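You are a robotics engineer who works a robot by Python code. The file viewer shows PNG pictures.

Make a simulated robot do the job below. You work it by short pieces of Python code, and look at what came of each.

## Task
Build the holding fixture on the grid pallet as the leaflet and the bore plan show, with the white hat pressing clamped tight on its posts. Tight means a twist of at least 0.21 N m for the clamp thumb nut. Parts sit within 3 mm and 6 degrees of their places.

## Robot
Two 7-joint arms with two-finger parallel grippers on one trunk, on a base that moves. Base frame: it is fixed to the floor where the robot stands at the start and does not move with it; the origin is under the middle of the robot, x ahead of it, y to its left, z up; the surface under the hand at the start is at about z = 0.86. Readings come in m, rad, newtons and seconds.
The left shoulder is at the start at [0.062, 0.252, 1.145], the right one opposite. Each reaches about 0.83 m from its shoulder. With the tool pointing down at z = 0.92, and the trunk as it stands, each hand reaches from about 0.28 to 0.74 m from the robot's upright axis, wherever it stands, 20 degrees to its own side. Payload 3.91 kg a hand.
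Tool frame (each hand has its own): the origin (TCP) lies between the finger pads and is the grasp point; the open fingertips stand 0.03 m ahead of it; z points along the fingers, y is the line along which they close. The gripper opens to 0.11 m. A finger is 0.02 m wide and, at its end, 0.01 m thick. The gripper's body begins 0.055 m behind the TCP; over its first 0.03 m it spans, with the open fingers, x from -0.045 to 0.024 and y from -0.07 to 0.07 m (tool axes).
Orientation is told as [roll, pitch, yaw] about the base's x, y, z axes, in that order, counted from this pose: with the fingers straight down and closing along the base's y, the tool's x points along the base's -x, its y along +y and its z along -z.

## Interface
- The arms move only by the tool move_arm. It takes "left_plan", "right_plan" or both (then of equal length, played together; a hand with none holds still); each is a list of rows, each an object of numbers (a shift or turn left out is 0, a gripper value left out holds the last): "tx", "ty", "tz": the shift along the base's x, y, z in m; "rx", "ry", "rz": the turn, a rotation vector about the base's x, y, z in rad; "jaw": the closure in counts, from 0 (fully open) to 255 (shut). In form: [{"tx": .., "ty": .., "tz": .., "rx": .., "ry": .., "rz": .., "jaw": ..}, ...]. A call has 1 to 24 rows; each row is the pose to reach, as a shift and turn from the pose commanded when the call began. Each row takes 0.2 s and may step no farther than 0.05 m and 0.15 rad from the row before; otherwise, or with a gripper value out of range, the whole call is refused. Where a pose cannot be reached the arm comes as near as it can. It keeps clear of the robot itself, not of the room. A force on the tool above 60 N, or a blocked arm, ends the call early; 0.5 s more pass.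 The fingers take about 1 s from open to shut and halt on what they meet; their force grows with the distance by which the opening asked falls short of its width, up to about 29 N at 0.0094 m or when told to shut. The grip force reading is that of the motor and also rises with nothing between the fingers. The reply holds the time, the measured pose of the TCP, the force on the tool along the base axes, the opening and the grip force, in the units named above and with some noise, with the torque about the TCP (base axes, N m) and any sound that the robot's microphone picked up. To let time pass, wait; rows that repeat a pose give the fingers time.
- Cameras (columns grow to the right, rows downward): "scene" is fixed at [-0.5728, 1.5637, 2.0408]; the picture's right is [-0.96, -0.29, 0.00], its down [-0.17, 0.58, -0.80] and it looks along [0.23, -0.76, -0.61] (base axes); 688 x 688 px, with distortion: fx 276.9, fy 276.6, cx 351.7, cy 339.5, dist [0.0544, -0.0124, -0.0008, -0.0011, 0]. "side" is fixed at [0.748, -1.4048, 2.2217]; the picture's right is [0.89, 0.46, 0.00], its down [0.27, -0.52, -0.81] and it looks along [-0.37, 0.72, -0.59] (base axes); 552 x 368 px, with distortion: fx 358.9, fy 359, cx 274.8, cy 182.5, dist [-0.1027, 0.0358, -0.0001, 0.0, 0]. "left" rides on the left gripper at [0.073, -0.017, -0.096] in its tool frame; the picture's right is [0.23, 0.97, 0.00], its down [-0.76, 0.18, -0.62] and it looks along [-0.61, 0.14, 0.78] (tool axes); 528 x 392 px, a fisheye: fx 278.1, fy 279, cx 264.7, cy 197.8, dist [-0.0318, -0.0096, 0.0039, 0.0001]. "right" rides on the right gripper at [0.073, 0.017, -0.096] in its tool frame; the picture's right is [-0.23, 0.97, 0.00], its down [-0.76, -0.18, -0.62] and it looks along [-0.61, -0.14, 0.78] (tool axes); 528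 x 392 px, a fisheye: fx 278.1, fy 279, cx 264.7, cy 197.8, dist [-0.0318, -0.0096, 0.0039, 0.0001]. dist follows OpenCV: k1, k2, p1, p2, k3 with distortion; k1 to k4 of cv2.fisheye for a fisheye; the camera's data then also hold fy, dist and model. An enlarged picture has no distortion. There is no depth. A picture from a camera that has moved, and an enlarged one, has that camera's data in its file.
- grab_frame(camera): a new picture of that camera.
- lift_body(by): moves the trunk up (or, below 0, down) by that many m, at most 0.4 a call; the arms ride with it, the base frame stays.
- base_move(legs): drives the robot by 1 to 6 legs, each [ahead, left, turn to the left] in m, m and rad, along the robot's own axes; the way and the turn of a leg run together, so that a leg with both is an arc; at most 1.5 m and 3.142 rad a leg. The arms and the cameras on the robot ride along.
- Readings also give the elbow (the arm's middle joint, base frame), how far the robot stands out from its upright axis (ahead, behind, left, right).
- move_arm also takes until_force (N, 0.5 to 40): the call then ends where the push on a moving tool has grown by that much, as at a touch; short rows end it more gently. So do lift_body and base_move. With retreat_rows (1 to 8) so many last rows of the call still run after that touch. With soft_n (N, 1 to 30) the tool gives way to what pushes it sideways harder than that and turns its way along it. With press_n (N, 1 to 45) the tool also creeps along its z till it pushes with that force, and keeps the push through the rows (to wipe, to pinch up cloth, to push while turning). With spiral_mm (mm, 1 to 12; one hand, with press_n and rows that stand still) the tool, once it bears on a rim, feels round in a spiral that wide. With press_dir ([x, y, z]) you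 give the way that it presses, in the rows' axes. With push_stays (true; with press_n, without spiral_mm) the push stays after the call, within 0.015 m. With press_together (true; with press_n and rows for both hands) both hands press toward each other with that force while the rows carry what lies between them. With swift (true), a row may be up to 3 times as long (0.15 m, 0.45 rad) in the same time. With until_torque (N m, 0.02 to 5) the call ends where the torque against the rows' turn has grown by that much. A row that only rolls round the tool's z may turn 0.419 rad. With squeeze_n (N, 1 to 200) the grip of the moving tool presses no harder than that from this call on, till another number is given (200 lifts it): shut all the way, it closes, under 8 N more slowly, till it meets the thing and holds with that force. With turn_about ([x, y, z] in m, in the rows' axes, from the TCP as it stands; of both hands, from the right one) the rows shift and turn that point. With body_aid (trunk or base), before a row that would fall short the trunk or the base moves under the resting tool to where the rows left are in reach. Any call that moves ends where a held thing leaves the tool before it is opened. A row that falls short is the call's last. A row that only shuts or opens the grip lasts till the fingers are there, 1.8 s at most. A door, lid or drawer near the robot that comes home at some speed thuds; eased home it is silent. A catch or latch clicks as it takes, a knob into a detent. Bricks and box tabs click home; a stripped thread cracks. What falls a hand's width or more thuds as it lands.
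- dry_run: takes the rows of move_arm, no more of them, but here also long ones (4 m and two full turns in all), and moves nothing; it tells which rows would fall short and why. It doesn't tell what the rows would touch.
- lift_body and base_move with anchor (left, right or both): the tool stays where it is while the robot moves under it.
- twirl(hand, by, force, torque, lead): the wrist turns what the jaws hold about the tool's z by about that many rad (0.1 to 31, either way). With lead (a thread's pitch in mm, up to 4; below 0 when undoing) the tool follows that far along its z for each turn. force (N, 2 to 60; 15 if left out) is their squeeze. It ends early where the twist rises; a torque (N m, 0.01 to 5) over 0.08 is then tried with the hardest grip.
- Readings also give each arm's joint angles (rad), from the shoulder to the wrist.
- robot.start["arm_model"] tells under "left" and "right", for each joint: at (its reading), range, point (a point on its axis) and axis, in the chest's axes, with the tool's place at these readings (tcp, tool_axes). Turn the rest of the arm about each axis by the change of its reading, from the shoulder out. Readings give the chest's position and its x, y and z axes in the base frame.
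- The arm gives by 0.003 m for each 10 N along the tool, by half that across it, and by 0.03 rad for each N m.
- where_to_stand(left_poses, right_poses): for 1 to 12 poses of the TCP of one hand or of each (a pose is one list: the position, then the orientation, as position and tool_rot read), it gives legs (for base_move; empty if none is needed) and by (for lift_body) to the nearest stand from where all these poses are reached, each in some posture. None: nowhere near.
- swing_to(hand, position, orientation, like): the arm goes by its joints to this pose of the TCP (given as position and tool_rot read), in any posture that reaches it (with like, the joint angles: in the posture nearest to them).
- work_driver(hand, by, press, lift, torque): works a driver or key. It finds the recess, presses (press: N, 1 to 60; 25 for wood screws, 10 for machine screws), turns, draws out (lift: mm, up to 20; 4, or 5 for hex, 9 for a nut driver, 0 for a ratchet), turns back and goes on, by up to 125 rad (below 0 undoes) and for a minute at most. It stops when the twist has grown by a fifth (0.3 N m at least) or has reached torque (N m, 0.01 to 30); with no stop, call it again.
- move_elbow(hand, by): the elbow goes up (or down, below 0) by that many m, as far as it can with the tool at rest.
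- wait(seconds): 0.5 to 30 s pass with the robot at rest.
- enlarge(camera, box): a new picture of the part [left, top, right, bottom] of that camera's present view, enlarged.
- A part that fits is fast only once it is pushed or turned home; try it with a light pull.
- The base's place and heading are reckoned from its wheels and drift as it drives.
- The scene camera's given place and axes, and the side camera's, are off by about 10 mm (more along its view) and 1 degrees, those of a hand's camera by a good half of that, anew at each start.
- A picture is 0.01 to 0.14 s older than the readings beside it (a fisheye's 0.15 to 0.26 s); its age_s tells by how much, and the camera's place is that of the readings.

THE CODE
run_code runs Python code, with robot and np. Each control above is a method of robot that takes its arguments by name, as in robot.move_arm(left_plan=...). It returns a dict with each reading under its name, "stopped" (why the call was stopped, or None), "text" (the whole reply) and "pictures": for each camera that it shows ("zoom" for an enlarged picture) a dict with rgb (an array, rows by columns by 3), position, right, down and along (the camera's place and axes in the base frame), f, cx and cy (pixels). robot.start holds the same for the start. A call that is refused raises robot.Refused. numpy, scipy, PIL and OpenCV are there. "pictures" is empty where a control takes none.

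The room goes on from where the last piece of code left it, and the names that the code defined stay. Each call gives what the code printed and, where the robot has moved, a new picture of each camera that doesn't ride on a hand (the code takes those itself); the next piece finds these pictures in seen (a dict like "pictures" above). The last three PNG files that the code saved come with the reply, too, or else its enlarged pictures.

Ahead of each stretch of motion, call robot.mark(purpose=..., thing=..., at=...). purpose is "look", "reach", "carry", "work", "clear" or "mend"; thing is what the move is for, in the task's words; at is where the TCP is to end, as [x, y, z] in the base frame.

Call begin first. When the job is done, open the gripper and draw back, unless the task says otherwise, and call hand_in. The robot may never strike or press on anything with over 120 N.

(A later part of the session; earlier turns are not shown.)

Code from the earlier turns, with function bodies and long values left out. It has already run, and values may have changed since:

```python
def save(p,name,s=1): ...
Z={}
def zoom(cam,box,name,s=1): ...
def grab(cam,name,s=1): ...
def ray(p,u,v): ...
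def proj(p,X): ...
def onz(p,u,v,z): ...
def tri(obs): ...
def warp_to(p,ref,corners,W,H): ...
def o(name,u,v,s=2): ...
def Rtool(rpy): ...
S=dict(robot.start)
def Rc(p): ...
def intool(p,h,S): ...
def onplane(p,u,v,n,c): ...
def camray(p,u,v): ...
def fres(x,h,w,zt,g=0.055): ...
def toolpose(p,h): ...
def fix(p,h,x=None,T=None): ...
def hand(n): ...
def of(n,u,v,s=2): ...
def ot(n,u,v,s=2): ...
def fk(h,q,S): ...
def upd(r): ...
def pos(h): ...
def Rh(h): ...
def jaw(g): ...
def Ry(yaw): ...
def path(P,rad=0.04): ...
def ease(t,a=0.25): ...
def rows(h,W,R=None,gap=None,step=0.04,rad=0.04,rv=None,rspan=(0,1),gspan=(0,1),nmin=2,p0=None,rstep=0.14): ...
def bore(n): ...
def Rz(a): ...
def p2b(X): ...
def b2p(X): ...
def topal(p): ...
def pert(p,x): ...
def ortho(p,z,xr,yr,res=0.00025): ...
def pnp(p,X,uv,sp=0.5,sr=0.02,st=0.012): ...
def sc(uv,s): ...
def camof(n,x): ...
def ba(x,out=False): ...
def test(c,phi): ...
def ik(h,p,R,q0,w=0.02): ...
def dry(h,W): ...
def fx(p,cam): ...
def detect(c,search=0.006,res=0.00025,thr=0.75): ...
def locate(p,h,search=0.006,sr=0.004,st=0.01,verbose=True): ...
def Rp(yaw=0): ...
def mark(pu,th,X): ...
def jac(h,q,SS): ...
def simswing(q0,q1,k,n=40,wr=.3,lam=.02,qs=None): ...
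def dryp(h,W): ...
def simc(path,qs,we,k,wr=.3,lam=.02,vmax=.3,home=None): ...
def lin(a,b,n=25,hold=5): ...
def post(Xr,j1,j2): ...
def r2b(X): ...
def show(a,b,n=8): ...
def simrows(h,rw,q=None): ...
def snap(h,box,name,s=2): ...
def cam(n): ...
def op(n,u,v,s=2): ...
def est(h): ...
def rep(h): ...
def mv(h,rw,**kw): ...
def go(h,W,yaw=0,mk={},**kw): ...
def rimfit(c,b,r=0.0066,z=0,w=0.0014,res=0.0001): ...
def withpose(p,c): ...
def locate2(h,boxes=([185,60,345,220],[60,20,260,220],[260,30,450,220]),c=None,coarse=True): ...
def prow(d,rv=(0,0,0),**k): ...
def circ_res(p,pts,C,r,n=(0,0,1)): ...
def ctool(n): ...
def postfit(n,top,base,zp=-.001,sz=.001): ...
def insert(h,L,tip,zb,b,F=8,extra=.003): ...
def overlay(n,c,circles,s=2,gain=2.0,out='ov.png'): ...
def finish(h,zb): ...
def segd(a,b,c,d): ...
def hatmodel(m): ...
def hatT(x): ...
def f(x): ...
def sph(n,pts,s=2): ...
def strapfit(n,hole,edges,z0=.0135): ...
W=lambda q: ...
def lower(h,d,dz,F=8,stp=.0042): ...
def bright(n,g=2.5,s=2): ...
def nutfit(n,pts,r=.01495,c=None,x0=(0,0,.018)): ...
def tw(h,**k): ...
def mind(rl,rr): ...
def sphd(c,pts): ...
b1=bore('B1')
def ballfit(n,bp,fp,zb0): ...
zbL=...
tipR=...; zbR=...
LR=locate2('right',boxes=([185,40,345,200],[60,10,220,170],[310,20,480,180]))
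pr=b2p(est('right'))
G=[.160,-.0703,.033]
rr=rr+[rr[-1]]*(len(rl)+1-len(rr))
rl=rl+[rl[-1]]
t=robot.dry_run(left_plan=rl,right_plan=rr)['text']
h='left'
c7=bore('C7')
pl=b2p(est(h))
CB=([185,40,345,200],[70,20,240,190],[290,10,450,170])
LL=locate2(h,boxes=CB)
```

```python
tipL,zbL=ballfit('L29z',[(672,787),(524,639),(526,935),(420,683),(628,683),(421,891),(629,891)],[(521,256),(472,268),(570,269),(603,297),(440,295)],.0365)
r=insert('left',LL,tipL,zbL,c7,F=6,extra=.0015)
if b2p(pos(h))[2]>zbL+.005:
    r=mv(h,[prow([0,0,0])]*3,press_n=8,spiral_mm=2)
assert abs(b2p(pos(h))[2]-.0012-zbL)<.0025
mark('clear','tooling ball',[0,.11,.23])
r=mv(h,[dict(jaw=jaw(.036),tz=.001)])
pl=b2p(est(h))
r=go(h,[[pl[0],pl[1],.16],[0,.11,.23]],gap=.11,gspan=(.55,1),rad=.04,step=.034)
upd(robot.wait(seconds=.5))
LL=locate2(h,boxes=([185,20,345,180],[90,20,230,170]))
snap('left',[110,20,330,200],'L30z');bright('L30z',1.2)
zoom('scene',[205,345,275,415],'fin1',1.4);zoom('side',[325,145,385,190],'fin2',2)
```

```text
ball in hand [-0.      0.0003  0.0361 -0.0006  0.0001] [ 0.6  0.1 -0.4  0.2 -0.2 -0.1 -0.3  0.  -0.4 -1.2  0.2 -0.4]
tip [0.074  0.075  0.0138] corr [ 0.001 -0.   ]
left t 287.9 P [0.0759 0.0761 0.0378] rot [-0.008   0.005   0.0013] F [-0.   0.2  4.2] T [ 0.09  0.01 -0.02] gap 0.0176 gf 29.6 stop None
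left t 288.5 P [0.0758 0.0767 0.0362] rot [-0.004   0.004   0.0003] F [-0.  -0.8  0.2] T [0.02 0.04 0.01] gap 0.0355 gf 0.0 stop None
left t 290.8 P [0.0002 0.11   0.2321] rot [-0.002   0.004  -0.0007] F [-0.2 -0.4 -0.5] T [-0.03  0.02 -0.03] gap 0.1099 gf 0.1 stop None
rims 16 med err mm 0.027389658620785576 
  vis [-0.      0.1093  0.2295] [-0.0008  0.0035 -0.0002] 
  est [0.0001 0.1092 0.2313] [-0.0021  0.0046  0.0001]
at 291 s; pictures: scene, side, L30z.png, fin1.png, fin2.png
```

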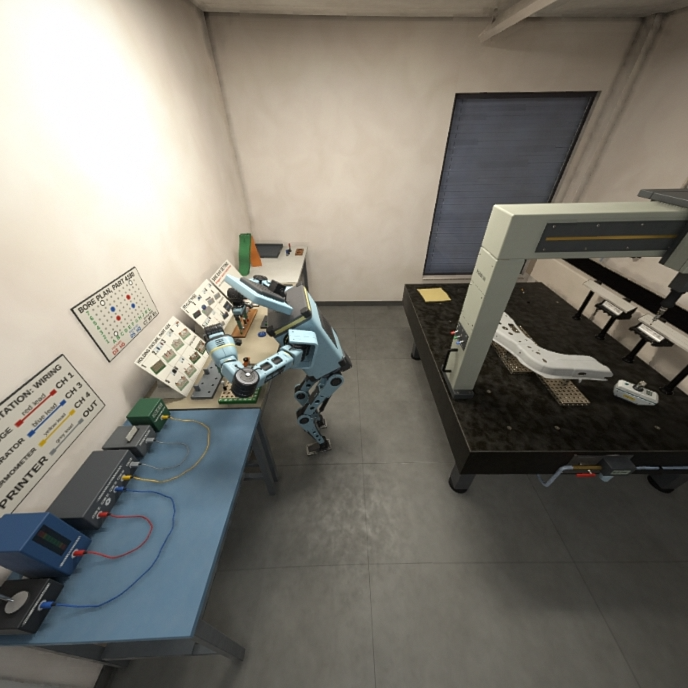

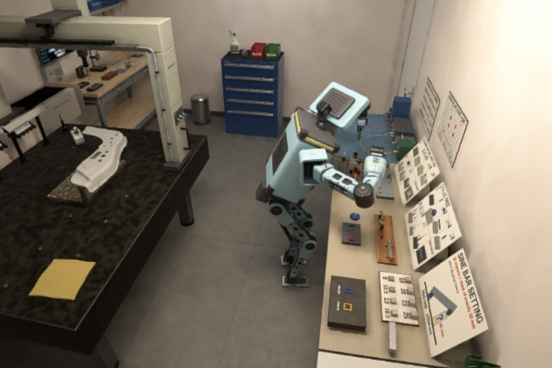

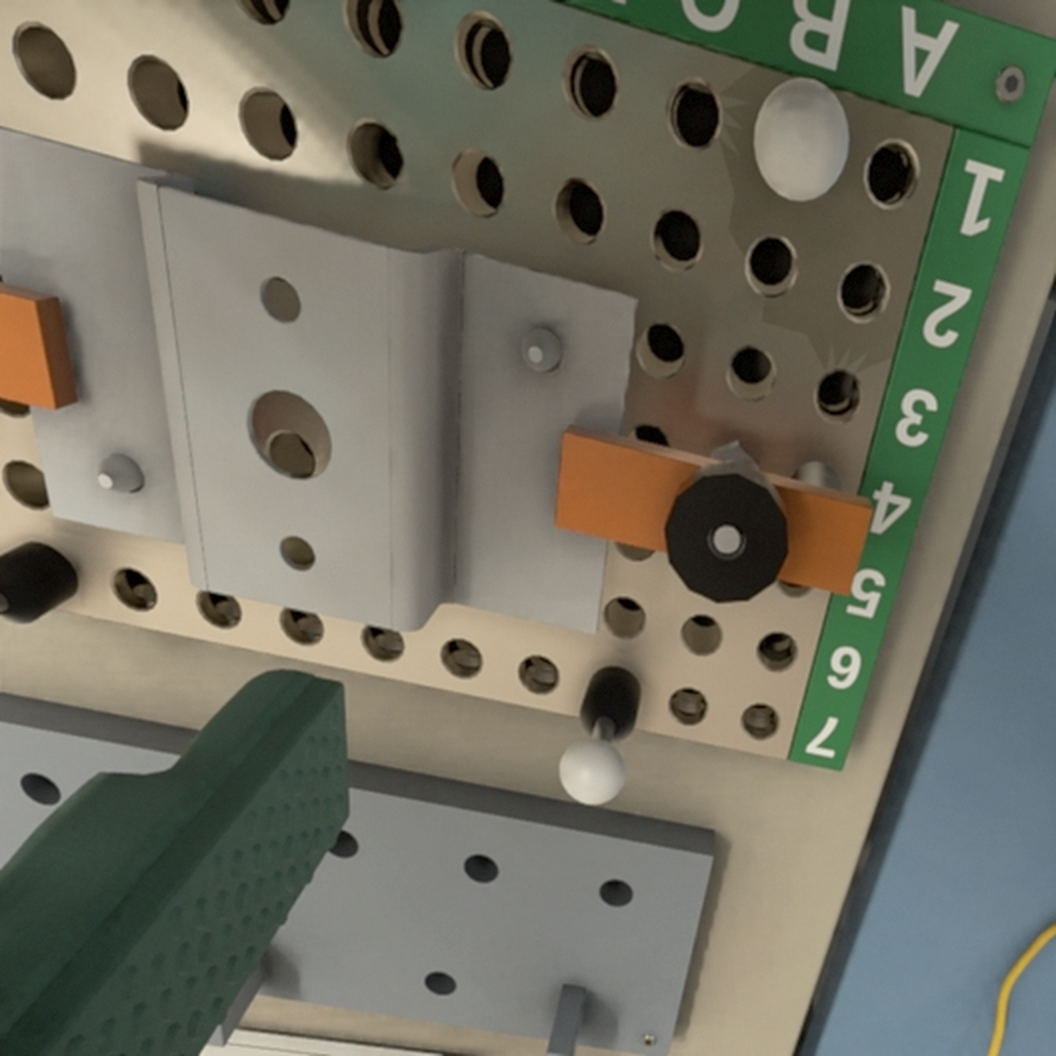

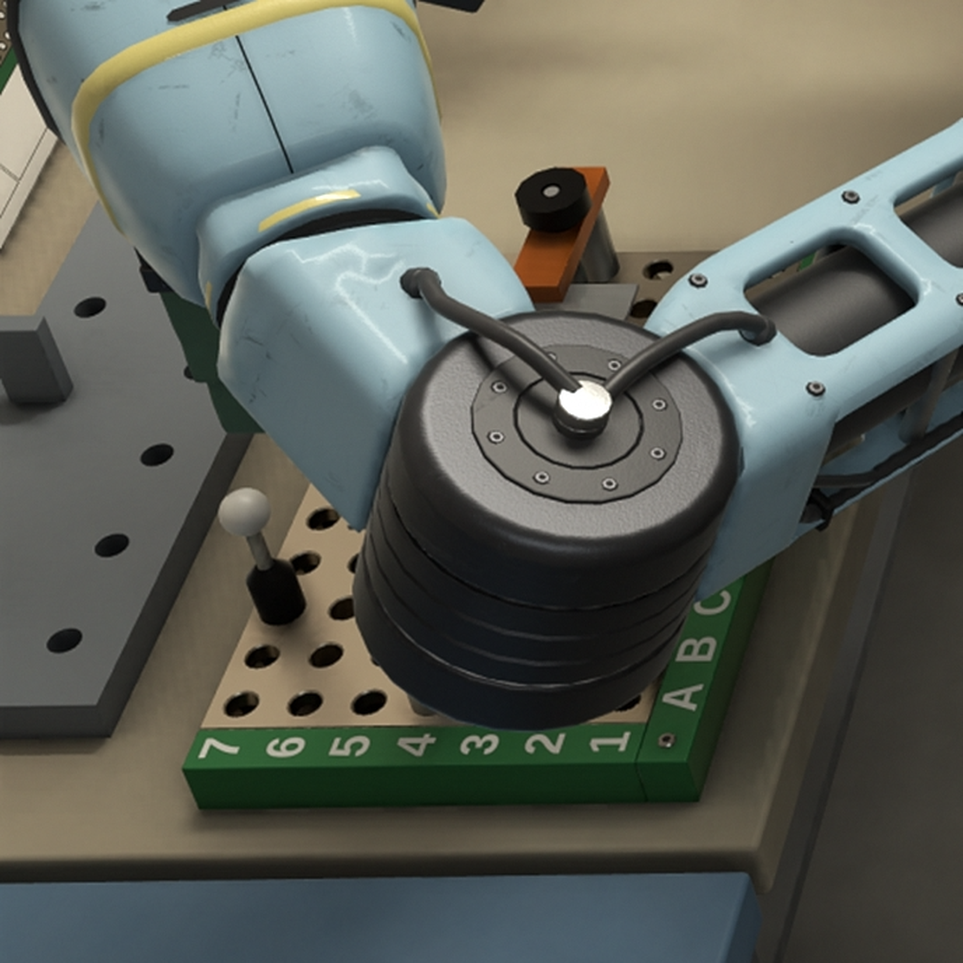

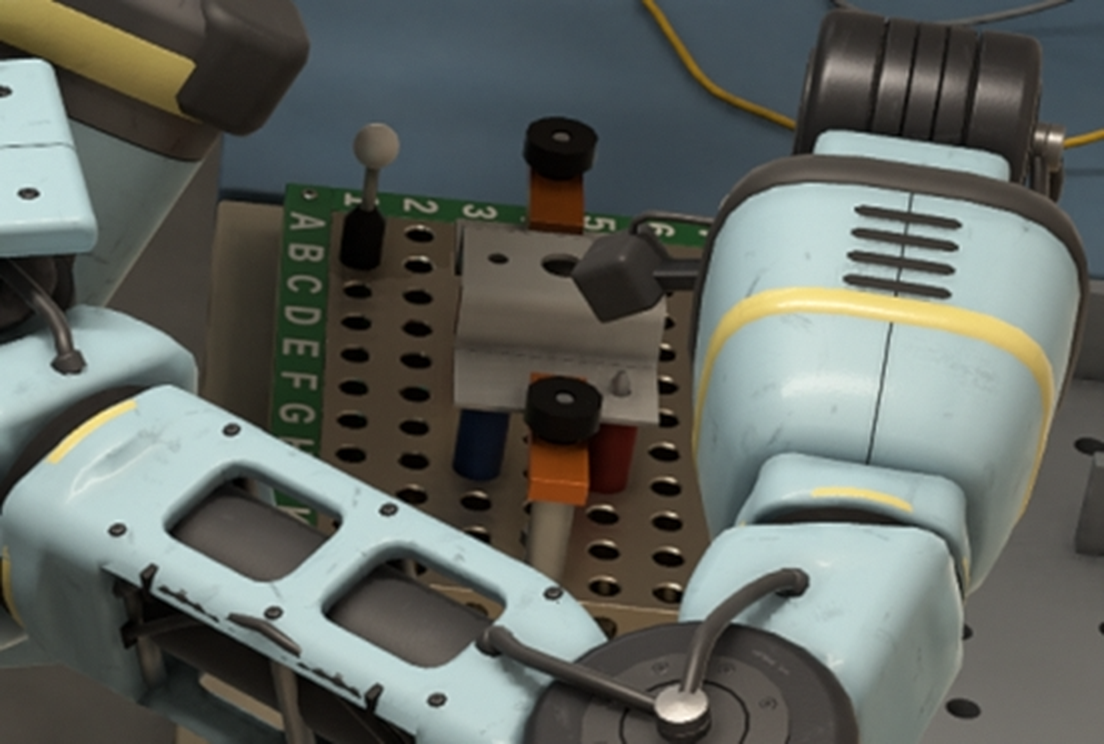

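```python
snap('left',[60,10,320,190],'L31z');c=withpose(Z['L31z'],LL['c'])
cir=[(bore(n)+[0,0,.0552],.0095,'red') for n in('B1','C7','K7')]+[(bore(n)+[0,0,.0702],.015,'lime') for n in('B4','K4')]+[(bore(n)+[0,0,.043],.0045,'red') for n in('D3','H5')]+[([0,0,.0685],.009,'red')]
cir+=[([sx*.011,sy*y,.053],.001,'cyan') for sx in(1,-1) for sy in(1,-1) for y in(.0585,.1345)]+[([sx*.04,sy*.07,.043],.001,'yellow') for sx in(1,-1) for sy in(1,-1)]
overlay('L31z',c,cir,s=3,gain=1.5)
c0=withpose(Z['L30z'],LL['c'])
print('C7',tri([(c0,*sc((592.5,771),2)),(fx(Z['fin1'],'scene'),*sc((244,512),1.4))]))
print('B1',tri([(c0,*sc((801.5,140),2)),(fx(Z['fin2'],'side'),*sc((376.5,145),2))]))
print('pressing',onz(c0,*sc((289,436),2),.0685))
zoom('side',[315,190,465,360],'fin3',2)
```

```text
C7 (array([0.0753, 0.0752, 0.0563]), [array([-0.1,  0.6]), array([0.7, 0.2])])
B1 (array([-0.0745,  0.1   ,  0.0565]), [array([-0.3,  1.3]), array([-0.5, -0.1])])
pressing [0.0003 0.0007 0.0685]
at 291 s; pictures: L31z.png, ov.png, fin3.png
```

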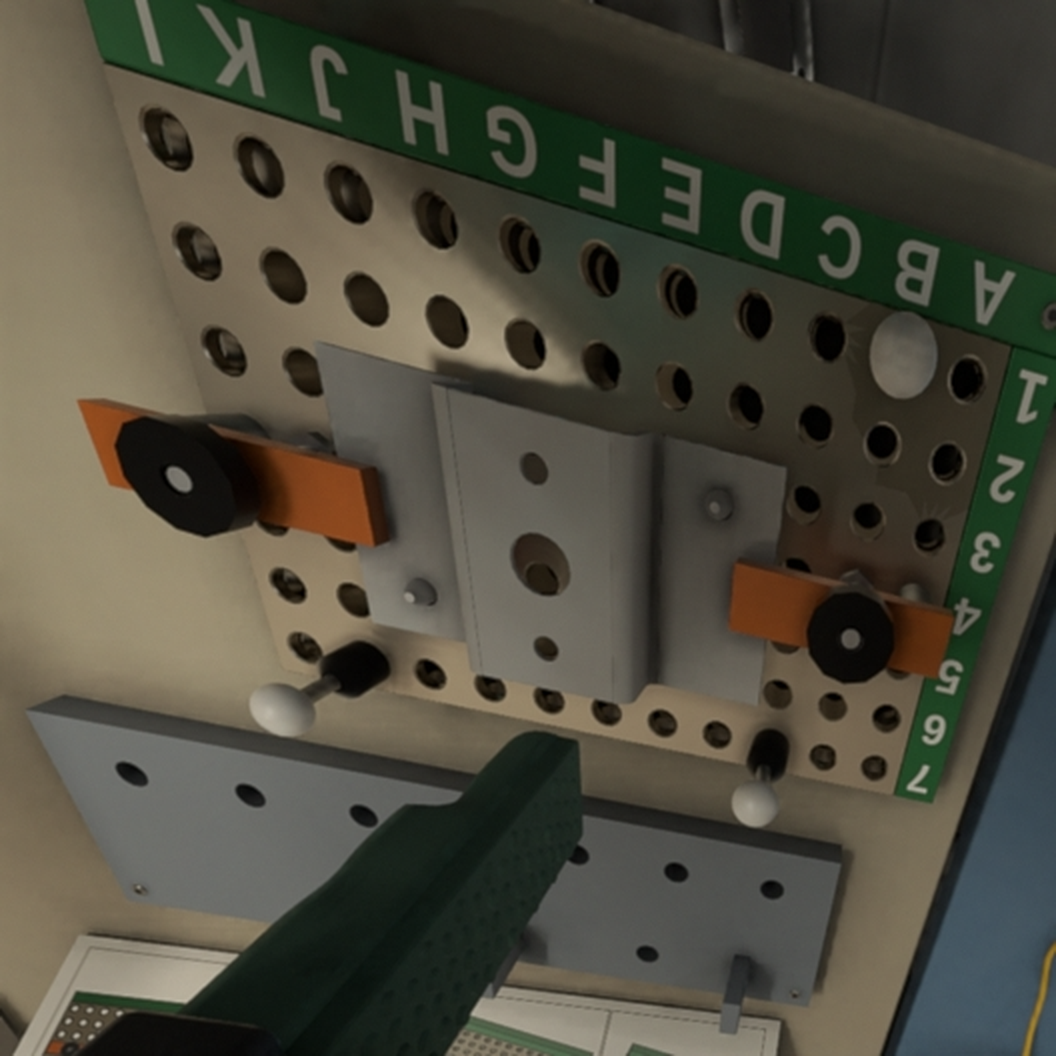

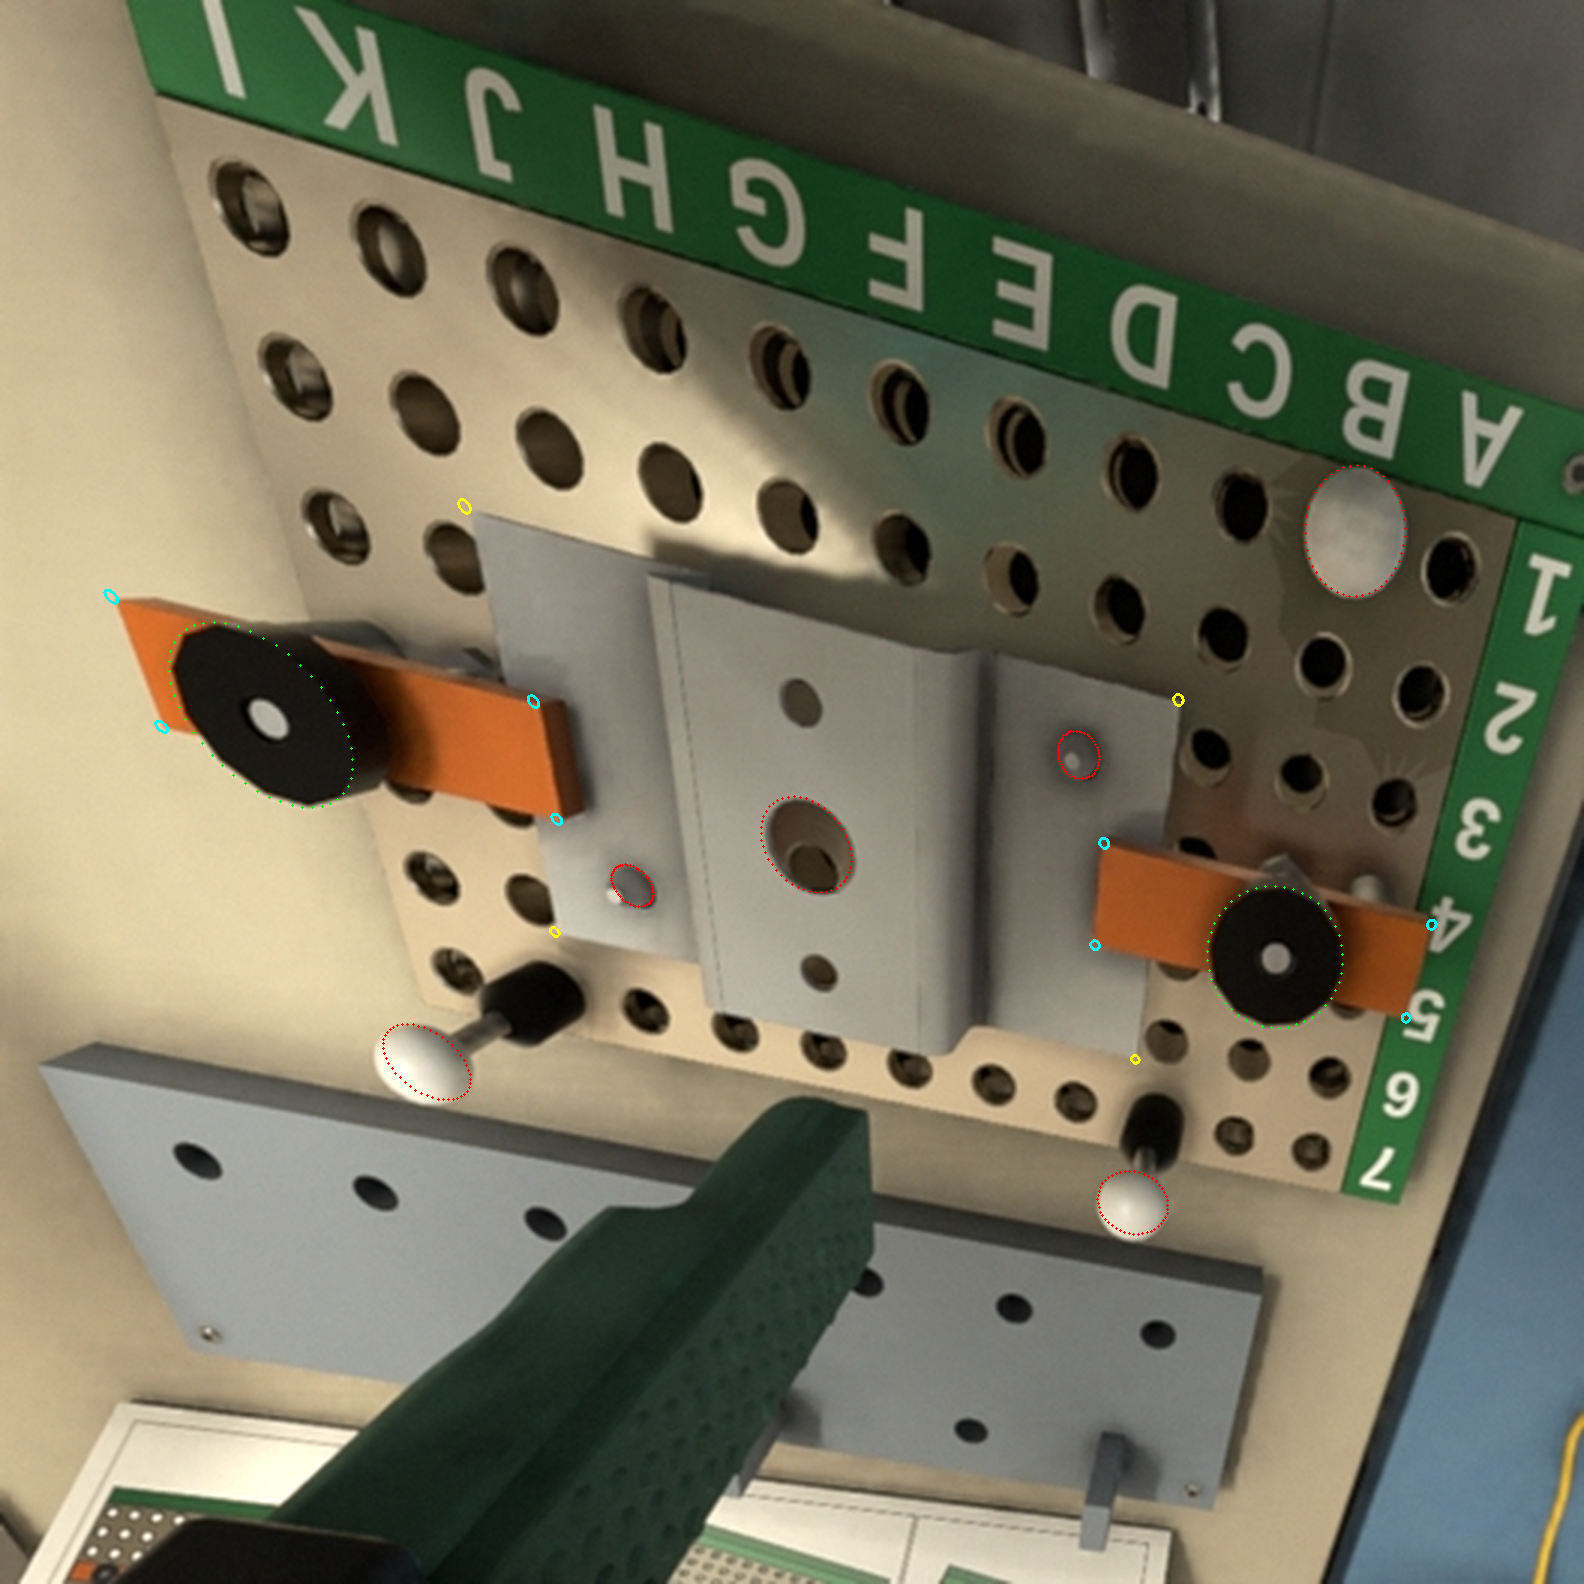

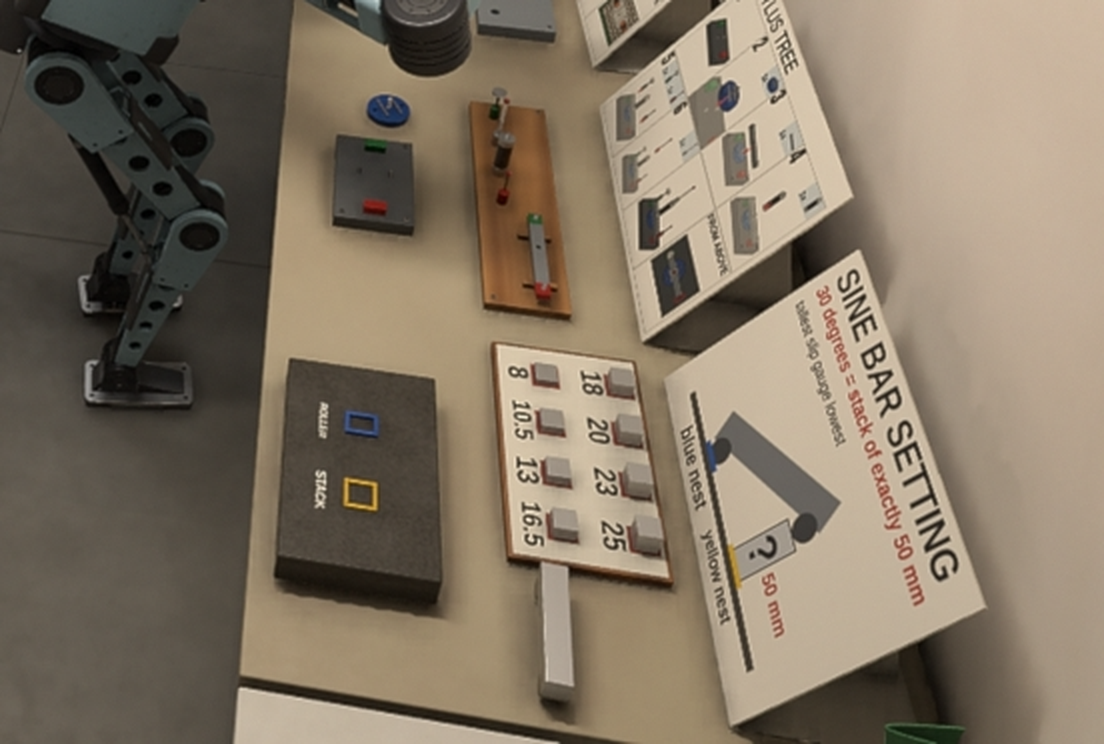

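Request:
hand_in()

```text
Handed in.
```

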